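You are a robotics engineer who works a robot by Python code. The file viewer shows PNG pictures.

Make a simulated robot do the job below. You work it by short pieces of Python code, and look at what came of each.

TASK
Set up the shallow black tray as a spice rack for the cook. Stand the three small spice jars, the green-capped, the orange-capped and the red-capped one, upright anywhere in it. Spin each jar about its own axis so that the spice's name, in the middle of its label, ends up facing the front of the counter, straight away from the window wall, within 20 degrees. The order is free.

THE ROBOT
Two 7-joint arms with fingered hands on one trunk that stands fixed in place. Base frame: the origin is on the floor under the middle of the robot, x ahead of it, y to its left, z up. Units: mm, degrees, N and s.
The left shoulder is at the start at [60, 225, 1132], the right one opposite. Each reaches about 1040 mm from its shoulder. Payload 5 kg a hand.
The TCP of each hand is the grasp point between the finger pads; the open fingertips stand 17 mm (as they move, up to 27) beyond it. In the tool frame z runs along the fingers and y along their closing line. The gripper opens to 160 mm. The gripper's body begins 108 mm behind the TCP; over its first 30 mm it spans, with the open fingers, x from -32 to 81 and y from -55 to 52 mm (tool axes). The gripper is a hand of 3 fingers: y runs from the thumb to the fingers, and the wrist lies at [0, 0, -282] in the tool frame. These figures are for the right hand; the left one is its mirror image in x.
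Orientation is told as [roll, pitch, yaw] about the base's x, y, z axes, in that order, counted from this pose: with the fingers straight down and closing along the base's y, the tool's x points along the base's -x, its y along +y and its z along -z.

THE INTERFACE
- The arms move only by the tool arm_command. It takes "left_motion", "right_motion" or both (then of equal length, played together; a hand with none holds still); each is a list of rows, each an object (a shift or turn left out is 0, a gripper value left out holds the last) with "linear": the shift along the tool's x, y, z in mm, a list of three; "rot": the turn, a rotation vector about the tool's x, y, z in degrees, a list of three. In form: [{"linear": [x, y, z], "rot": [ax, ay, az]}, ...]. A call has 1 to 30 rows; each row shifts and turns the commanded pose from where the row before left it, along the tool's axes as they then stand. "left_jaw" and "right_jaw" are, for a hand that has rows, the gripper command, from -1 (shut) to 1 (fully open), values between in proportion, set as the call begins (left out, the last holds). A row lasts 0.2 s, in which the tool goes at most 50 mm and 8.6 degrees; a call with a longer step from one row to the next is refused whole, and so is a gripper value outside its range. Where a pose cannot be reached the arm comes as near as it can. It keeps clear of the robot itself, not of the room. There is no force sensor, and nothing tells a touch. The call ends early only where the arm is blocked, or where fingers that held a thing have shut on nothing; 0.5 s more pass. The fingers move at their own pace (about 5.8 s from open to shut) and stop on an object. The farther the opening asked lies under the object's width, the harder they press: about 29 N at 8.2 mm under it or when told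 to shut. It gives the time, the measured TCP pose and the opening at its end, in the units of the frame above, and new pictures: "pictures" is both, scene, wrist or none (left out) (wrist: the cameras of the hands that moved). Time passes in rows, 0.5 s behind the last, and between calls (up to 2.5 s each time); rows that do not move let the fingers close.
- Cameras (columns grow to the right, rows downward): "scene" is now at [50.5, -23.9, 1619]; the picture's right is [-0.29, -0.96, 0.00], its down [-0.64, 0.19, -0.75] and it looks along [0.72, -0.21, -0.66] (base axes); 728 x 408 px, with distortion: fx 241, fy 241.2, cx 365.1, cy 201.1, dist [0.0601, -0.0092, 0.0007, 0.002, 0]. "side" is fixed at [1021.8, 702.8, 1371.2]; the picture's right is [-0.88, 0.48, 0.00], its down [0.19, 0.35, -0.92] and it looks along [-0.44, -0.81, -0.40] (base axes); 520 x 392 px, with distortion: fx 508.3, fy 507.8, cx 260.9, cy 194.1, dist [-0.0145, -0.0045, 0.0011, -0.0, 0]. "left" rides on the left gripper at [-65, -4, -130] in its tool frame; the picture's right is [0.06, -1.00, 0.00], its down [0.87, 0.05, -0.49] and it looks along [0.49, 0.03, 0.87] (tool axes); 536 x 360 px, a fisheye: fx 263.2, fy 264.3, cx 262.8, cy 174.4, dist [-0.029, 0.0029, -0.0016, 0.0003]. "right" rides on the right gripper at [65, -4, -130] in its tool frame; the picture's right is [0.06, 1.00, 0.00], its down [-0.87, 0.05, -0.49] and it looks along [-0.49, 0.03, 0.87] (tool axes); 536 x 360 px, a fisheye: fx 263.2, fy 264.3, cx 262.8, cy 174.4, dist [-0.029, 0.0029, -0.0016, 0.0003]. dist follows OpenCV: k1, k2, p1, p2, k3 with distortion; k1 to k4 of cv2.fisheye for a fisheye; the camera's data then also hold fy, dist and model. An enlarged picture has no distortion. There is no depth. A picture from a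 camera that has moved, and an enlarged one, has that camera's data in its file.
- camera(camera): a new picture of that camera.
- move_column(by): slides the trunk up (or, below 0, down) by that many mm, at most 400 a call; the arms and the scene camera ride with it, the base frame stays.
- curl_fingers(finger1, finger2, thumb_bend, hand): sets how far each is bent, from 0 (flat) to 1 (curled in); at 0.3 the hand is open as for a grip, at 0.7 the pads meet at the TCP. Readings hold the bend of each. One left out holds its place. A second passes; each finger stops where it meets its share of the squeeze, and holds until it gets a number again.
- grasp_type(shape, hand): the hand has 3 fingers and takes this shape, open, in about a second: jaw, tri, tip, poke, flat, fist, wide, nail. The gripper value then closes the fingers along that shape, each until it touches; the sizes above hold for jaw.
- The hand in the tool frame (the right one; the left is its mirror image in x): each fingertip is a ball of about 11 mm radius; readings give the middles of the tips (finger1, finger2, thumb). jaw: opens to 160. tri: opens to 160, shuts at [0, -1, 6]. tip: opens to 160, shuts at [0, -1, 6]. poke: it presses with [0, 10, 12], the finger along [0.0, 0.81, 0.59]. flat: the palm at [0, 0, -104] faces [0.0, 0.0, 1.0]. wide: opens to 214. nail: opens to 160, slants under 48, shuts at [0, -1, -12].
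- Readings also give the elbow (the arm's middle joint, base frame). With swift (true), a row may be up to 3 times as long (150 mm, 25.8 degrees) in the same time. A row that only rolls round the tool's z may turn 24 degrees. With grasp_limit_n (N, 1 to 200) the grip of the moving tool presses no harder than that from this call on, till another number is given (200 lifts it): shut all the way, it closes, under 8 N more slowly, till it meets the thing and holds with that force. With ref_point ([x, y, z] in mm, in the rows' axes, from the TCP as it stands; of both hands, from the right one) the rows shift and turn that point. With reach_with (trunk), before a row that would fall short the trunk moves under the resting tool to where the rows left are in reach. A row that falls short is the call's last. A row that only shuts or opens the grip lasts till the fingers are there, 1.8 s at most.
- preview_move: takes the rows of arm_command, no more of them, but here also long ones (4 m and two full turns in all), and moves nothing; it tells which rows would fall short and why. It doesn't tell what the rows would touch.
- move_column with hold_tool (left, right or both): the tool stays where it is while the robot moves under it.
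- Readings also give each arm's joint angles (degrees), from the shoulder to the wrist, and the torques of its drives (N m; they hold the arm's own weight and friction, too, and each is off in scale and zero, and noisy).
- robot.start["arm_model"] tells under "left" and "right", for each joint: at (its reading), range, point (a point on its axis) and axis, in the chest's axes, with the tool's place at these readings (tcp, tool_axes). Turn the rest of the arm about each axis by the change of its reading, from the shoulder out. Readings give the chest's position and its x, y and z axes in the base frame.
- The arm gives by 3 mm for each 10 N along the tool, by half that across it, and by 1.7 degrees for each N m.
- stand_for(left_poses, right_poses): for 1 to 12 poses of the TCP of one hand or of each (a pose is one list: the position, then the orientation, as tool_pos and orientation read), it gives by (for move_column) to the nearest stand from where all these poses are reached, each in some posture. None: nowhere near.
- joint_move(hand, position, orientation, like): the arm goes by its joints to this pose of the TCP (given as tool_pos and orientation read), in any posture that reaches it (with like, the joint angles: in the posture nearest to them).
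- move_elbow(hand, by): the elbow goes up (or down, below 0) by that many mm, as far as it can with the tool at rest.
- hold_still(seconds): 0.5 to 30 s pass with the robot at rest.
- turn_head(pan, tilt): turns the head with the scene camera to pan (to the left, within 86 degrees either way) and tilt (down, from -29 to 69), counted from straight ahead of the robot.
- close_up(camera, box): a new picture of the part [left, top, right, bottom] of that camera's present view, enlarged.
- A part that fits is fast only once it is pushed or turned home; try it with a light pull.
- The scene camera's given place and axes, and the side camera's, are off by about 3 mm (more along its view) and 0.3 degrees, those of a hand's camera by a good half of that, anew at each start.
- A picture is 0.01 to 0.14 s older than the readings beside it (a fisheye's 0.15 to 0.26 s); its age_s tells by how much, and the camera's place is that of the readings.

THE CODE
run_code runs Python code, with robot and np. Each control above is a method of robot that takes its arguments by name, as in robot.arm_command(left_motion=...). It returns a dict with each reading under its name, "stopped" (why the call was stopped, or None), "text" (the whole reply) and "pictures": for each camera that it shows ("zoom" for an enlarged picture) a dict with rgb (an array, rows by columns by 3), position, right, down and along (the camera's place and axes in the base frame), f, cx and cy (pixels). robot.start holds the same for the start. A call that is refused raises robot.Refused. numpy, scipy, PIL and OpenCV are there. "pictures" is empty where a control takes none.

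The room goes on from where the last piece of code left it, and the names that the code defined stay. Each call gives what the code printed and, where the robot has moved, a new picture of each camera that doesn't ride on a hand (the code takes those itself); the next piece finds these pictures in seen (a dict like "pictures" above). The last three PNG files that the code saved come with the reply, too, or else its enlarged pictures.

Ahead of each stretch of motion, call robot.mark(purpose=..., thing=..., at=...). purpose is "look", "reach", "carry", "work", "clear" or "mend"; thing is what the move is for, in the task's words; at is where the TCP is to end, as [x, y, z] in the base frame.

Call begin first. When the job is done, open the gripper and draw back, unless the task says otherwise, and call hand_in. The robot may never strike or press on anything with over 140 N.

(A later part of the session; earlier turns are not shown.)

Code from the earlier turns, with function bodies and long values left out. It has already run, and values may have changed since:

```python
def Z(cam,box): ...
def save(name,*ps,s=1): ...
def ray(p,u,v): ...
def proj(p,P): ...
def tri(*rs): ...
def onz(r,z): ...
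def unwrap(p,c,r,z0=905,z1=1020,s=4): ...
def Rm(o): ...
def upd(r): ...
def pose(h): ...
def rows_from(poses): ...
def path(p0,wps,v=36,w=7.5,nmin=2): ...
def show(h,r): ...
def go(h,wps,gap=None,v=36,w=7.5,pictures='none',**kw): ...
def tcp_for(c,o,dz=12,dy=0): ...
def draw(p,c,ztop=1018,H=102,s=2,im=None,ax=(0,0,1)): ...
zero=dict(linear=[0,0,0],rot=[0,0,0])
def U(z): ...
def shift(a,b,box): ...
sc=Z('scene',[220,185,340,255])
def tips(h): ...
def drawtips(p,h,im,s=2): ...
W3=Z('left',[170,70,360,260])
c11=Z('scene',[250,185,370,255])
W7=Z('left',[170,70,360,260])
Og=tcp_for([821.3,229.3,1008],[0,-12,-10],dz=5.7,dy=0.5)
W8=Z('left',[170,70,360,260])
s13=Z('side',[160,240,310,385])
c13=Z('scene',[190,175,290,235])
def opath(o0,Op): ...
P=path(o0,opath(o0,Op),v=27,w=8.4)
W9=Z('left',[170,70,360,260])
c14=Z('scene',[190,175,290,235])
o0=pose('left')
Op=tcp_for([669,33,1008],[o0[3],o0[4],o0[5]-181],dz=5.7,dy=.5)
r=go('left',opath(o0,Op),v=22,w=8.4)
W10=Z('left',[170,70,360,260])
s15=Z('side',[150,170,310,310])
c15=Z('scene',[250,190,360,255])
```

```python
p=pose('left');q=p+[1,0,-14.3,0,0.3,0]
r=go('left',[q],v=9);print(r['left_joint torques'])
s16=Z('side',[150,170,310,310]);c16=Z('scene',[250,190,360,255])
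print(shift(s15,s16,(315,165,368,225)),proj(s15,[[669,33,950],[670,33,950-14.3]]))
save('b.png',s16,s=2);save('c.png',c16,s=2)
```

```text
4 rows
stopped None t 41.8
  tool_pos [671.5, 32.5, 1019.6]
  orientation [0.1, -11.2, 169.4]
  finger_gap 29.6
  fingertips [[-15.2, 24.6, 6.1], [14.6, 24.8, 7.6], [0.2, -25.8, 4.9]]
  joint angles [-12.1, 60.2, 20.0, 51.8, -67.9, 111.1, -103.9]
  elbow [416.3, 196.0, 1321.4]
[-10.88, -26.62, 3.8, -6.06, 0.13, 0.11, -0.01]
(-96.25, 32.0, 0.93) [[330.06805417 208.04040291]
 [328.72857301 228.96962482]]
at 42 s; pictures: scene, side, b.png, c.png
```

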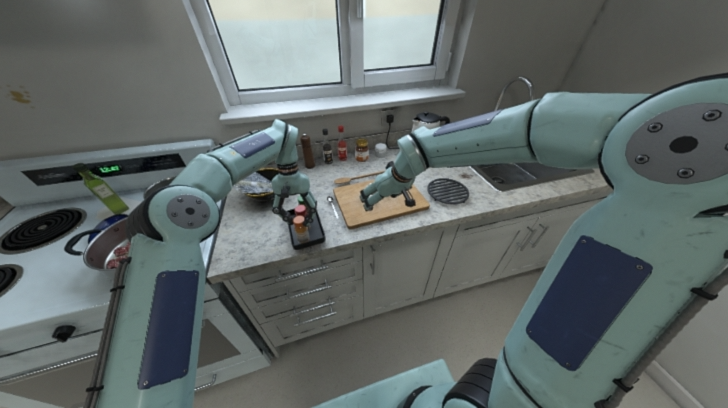

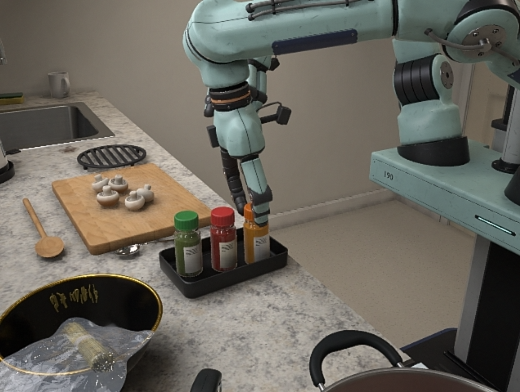

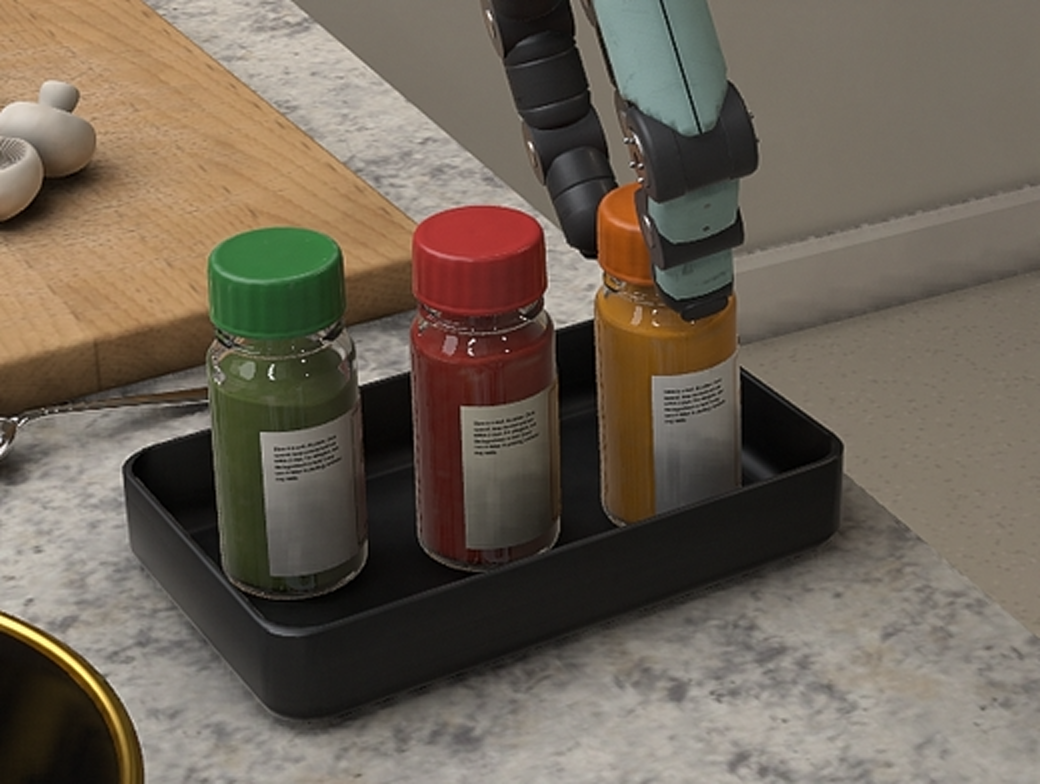

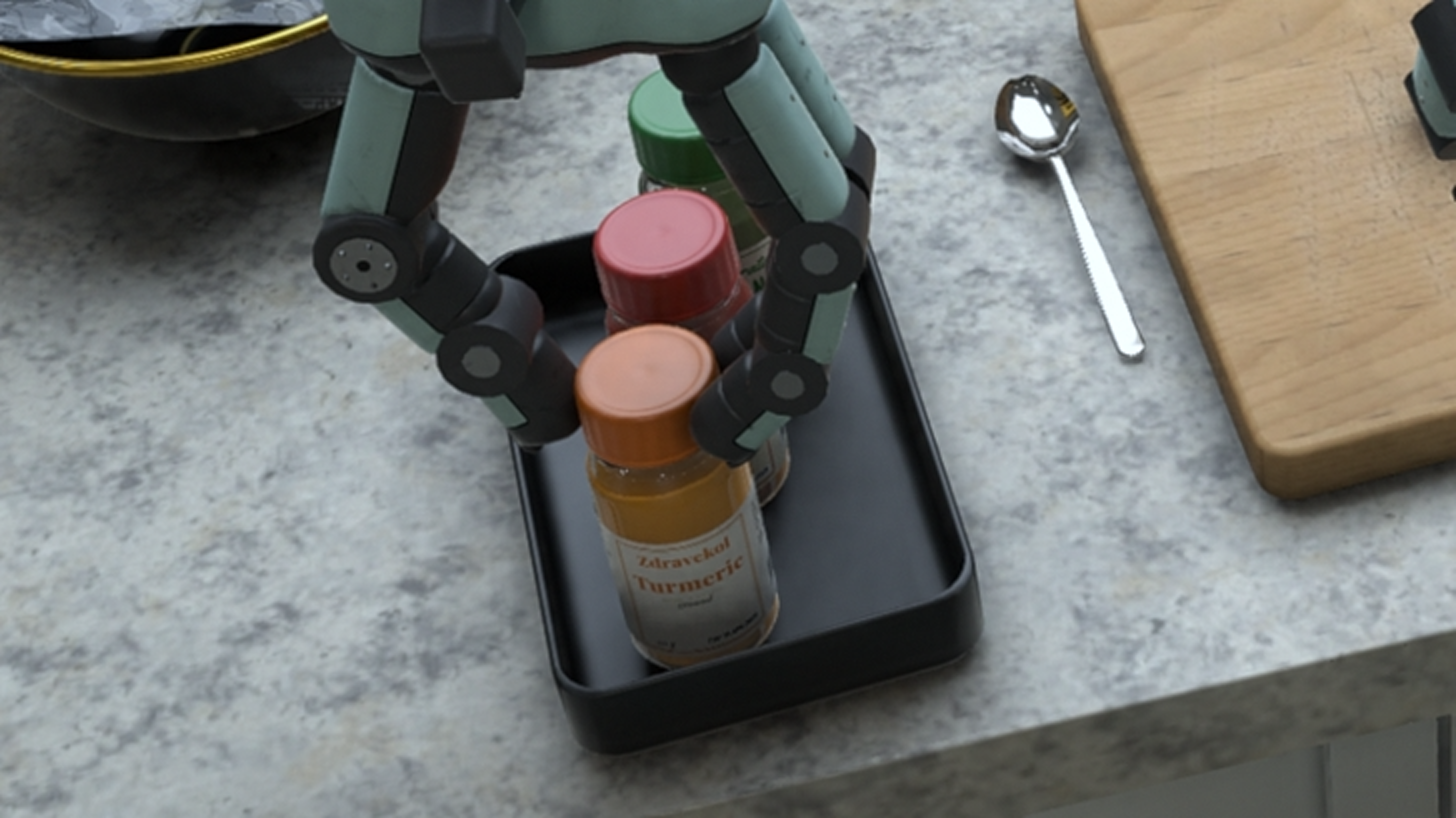

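```python
p=pose('left');end=np.array([530,170,1125,0,-6,p[5]+10])
robot.mark(purpose='clear',thing='orange-capped spice jar',at=[float(x) for x in end[:3]])
r=upd(robot.arm_command(left_motion=[zero],left_jaw=68/80-1));show('left',r)
assert r['left_finger_gap']>60
p=pose('left')
r=go('left',[p+[-14,3,42,0,0,0],end],v=30,gap=130)
sF=Z('side',[150,180,310,310]);cF=Z('scene',[255,190,360,255]);rF=robot.camera(camera='right')['pictures']['right']
save('a.png',sF,s=2);save('b.png',cF,s=2);save('c.png',rF,s=2)
```

```text
stopped None t 43.3
  tool_pos [671.5, 31.9, 1016.3]
  orientation [0.0, -11.2, 169.3]
  finger_gap 67.1
  fingertips [[-15.2, 45.2, 6.8], [15.2, 44.3, 7.0], [-0.5, -45.7, 4.9]]
  joint angles [-12.0, 60.3, 20.1, 52.1, -67.8, 110.7, -103.6]
  elbow [416.5, 199.7, 1317.0]
11 rows
stopped None t 45.9
  tool_pos [529.5, 171.3, 1124.3]
  orientation [-0.2, -5.9, 179.4]
  finger_gap 128.6
  fingertips [[-14.9, 74.9, 5.4], [14.9, 74.9, 6.6], [0.3, -77.3, 4.9]]
  joint angles [3.4, 23.5, 26.1, 94.5, -55.7, 95.3, -87.6]
  elbow [251.4, 342.0, 1467.4]
at 46 s; pictures: scene, side, a.png, b.png, c.png
```

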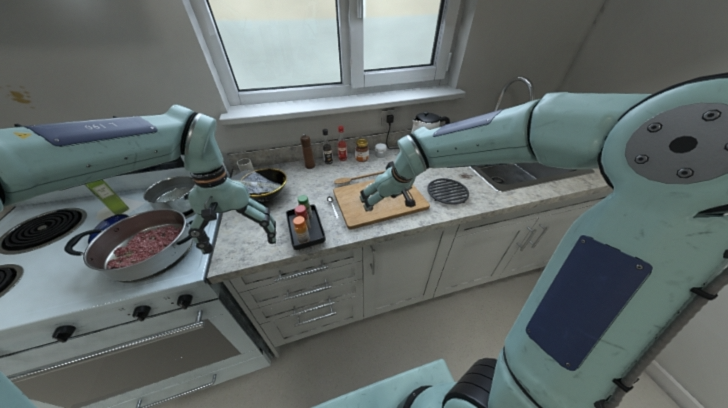

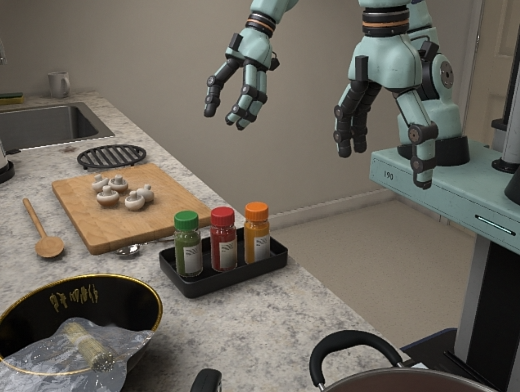

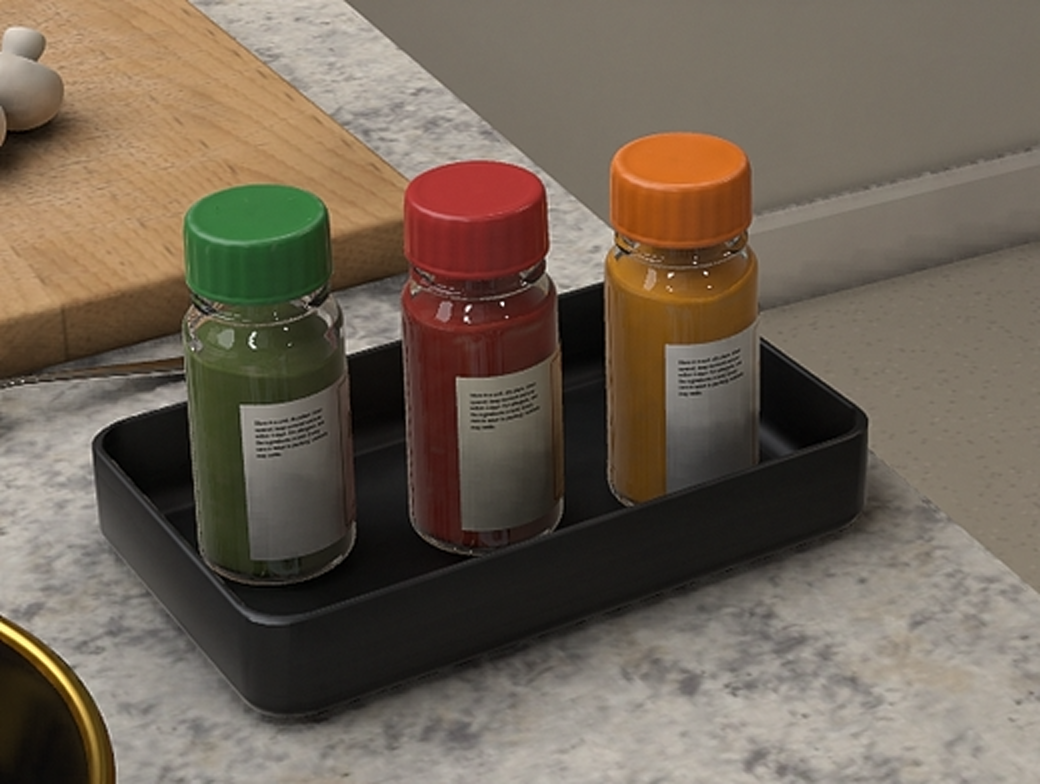

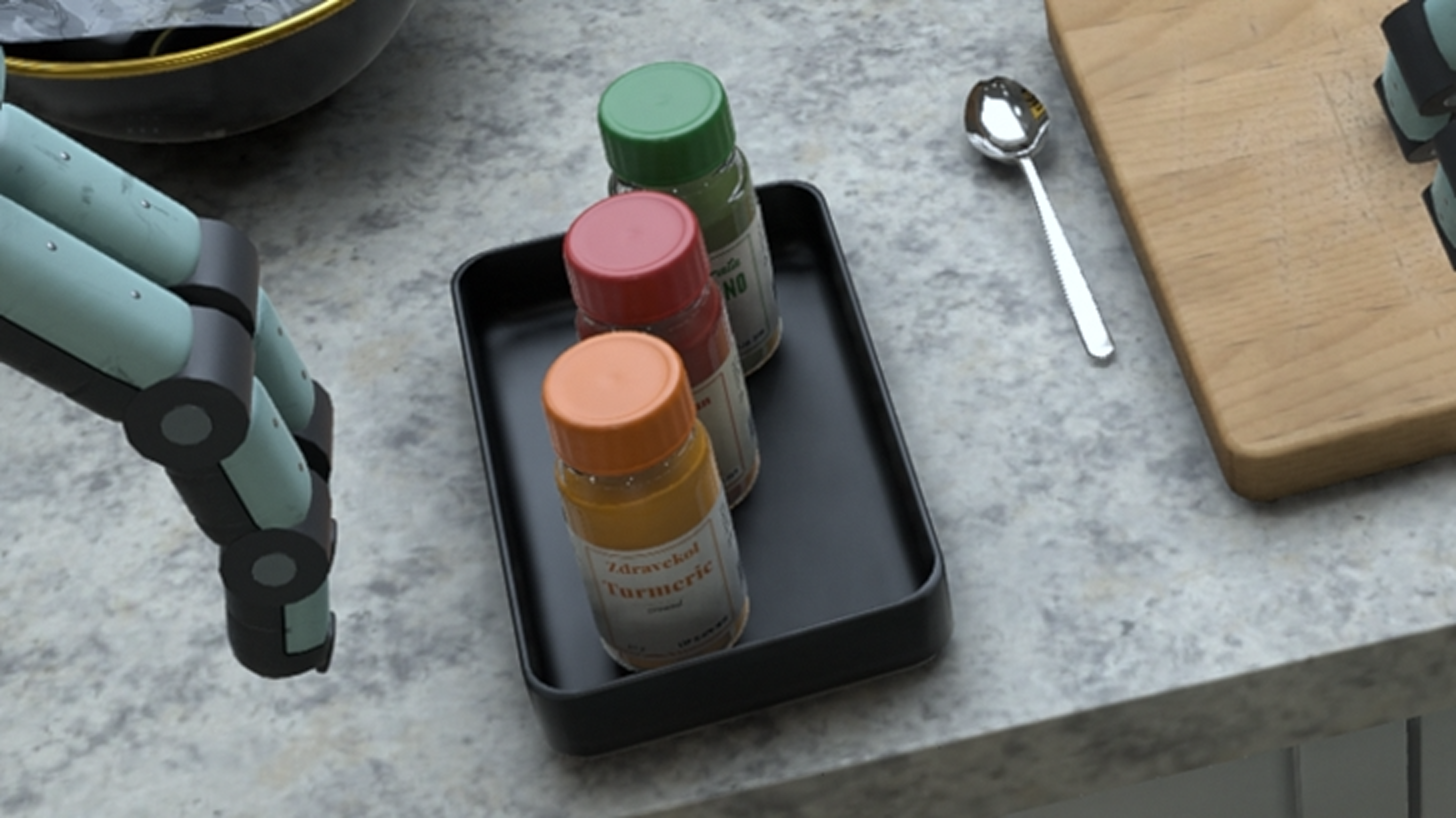

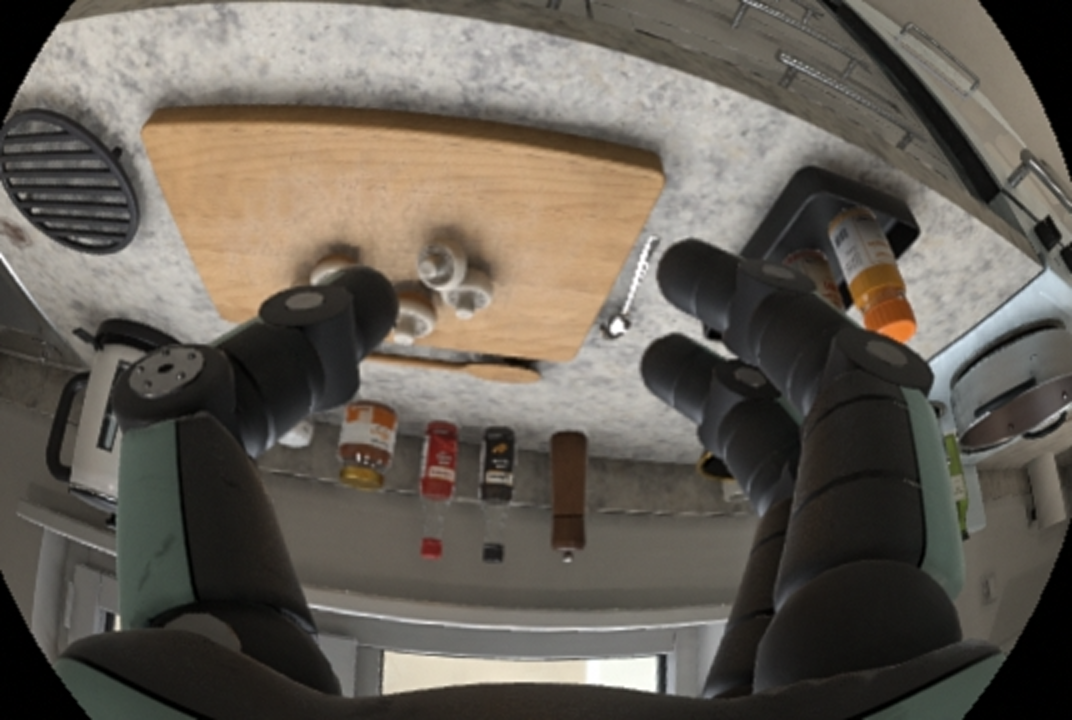

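```python
F={}
for n,a,b in (('g',(256,213),(662,101)),('r',(475,189),(631,233)),('o',(681,160),(613,379))):
    P,e=tri(ray(sF,a[0]/2,a[1]/2),ray(cF,b[0]/2,b[1]/2));F[n]=P;print(n,P,e)
save('a.png',np.vstack([unwrap(sc,F['g'],21.5),unwrap(c11,F['r'],21.5),unwrap(cF,F['o'],21.5)]))
save('b.png',np.vstack([unwrap(sF,F[n],21.5) for n in 'gro']))
```

```text
g [ 779.6    5.7 1019.9] [1.7, 1.7]
r [ 722.9   20.2 1020.2] [1.9, 1.9]
o [ 665.7   30.3 1020.2] [1.9, 1.9]
at 46 s; pictures: a.png, b.png
```

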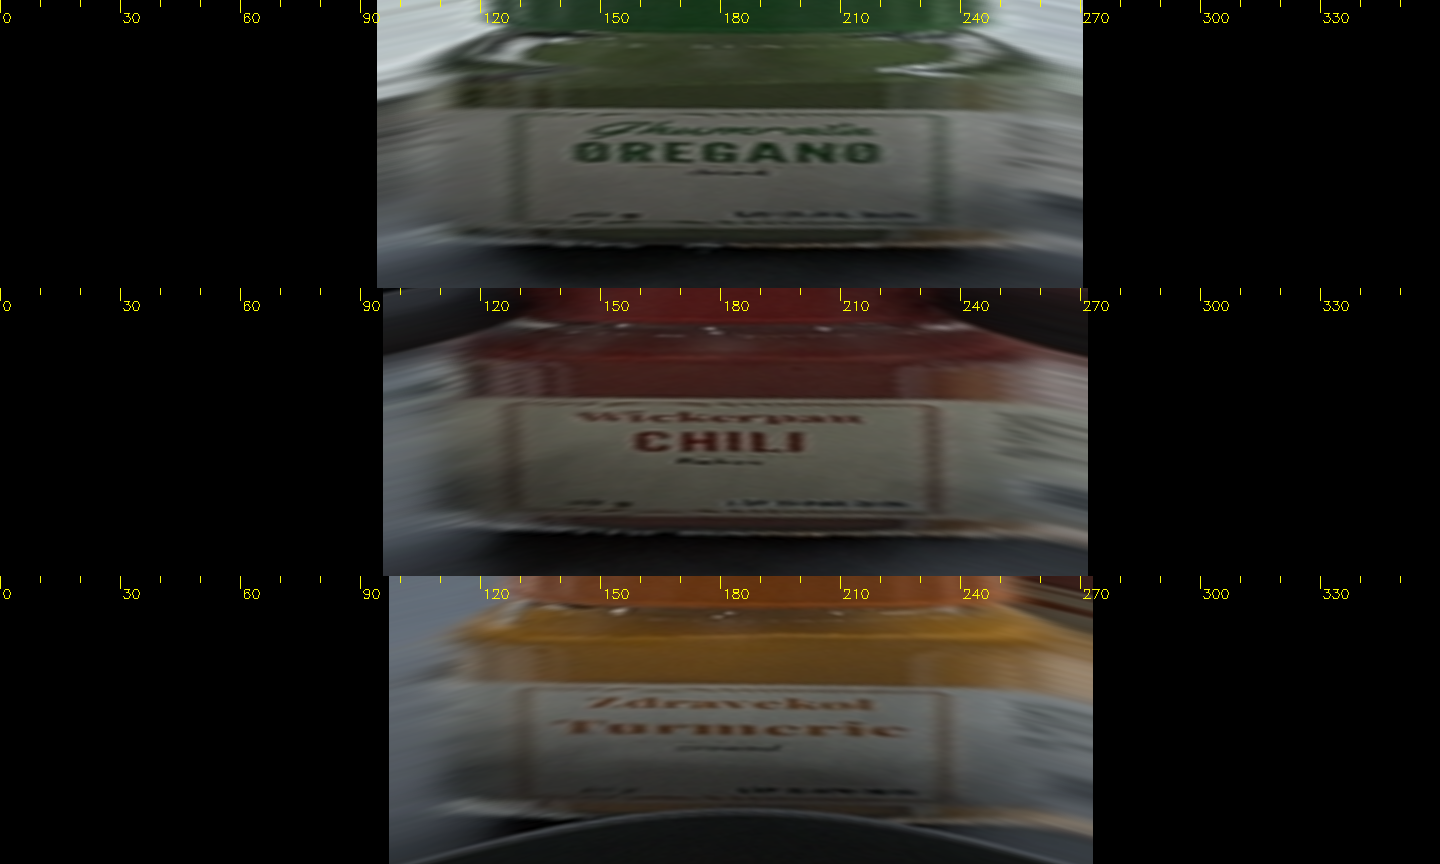

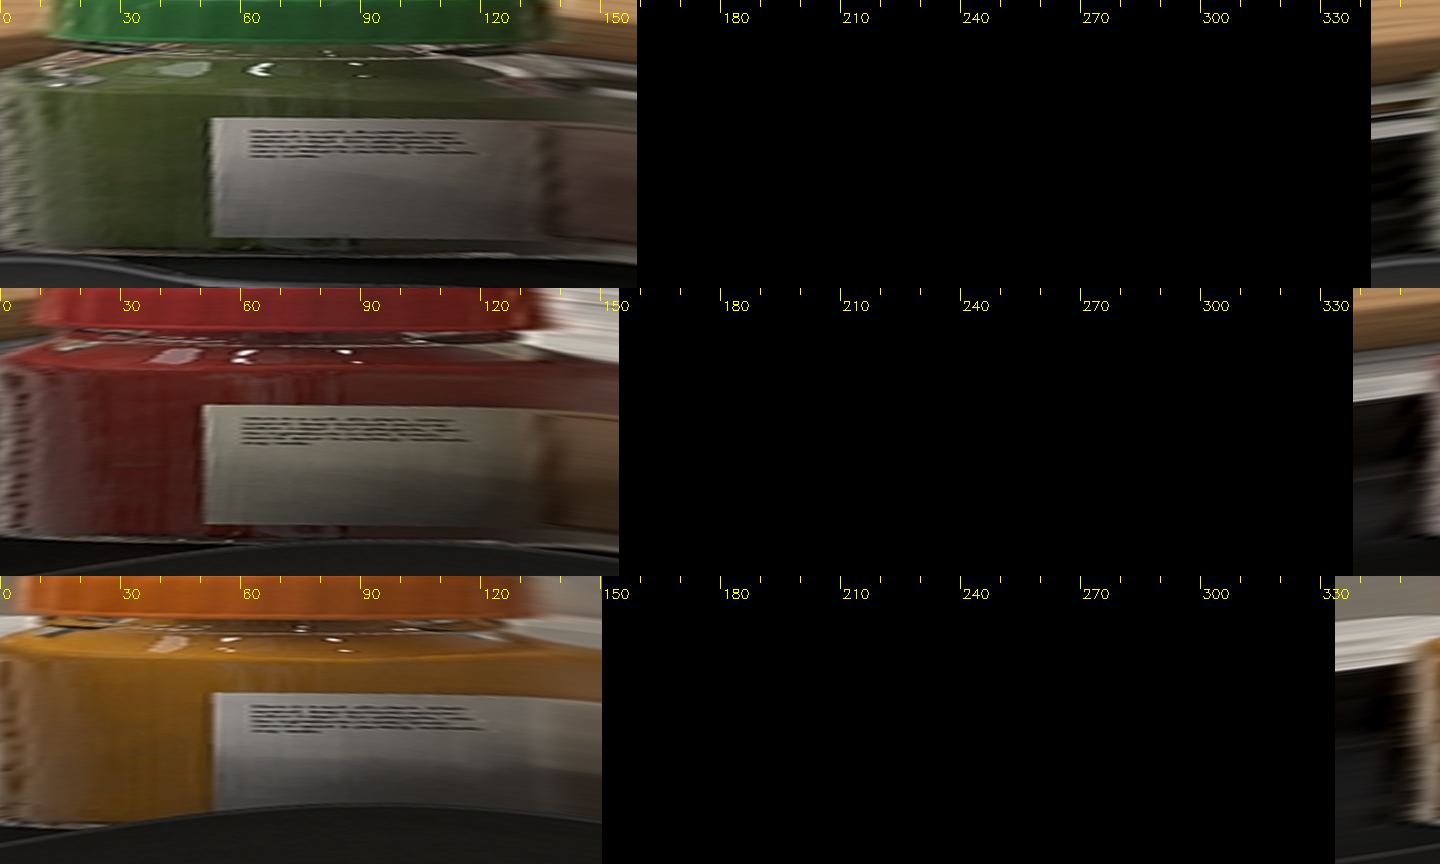

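Request:
hand_in()

```text
Handed in.
```

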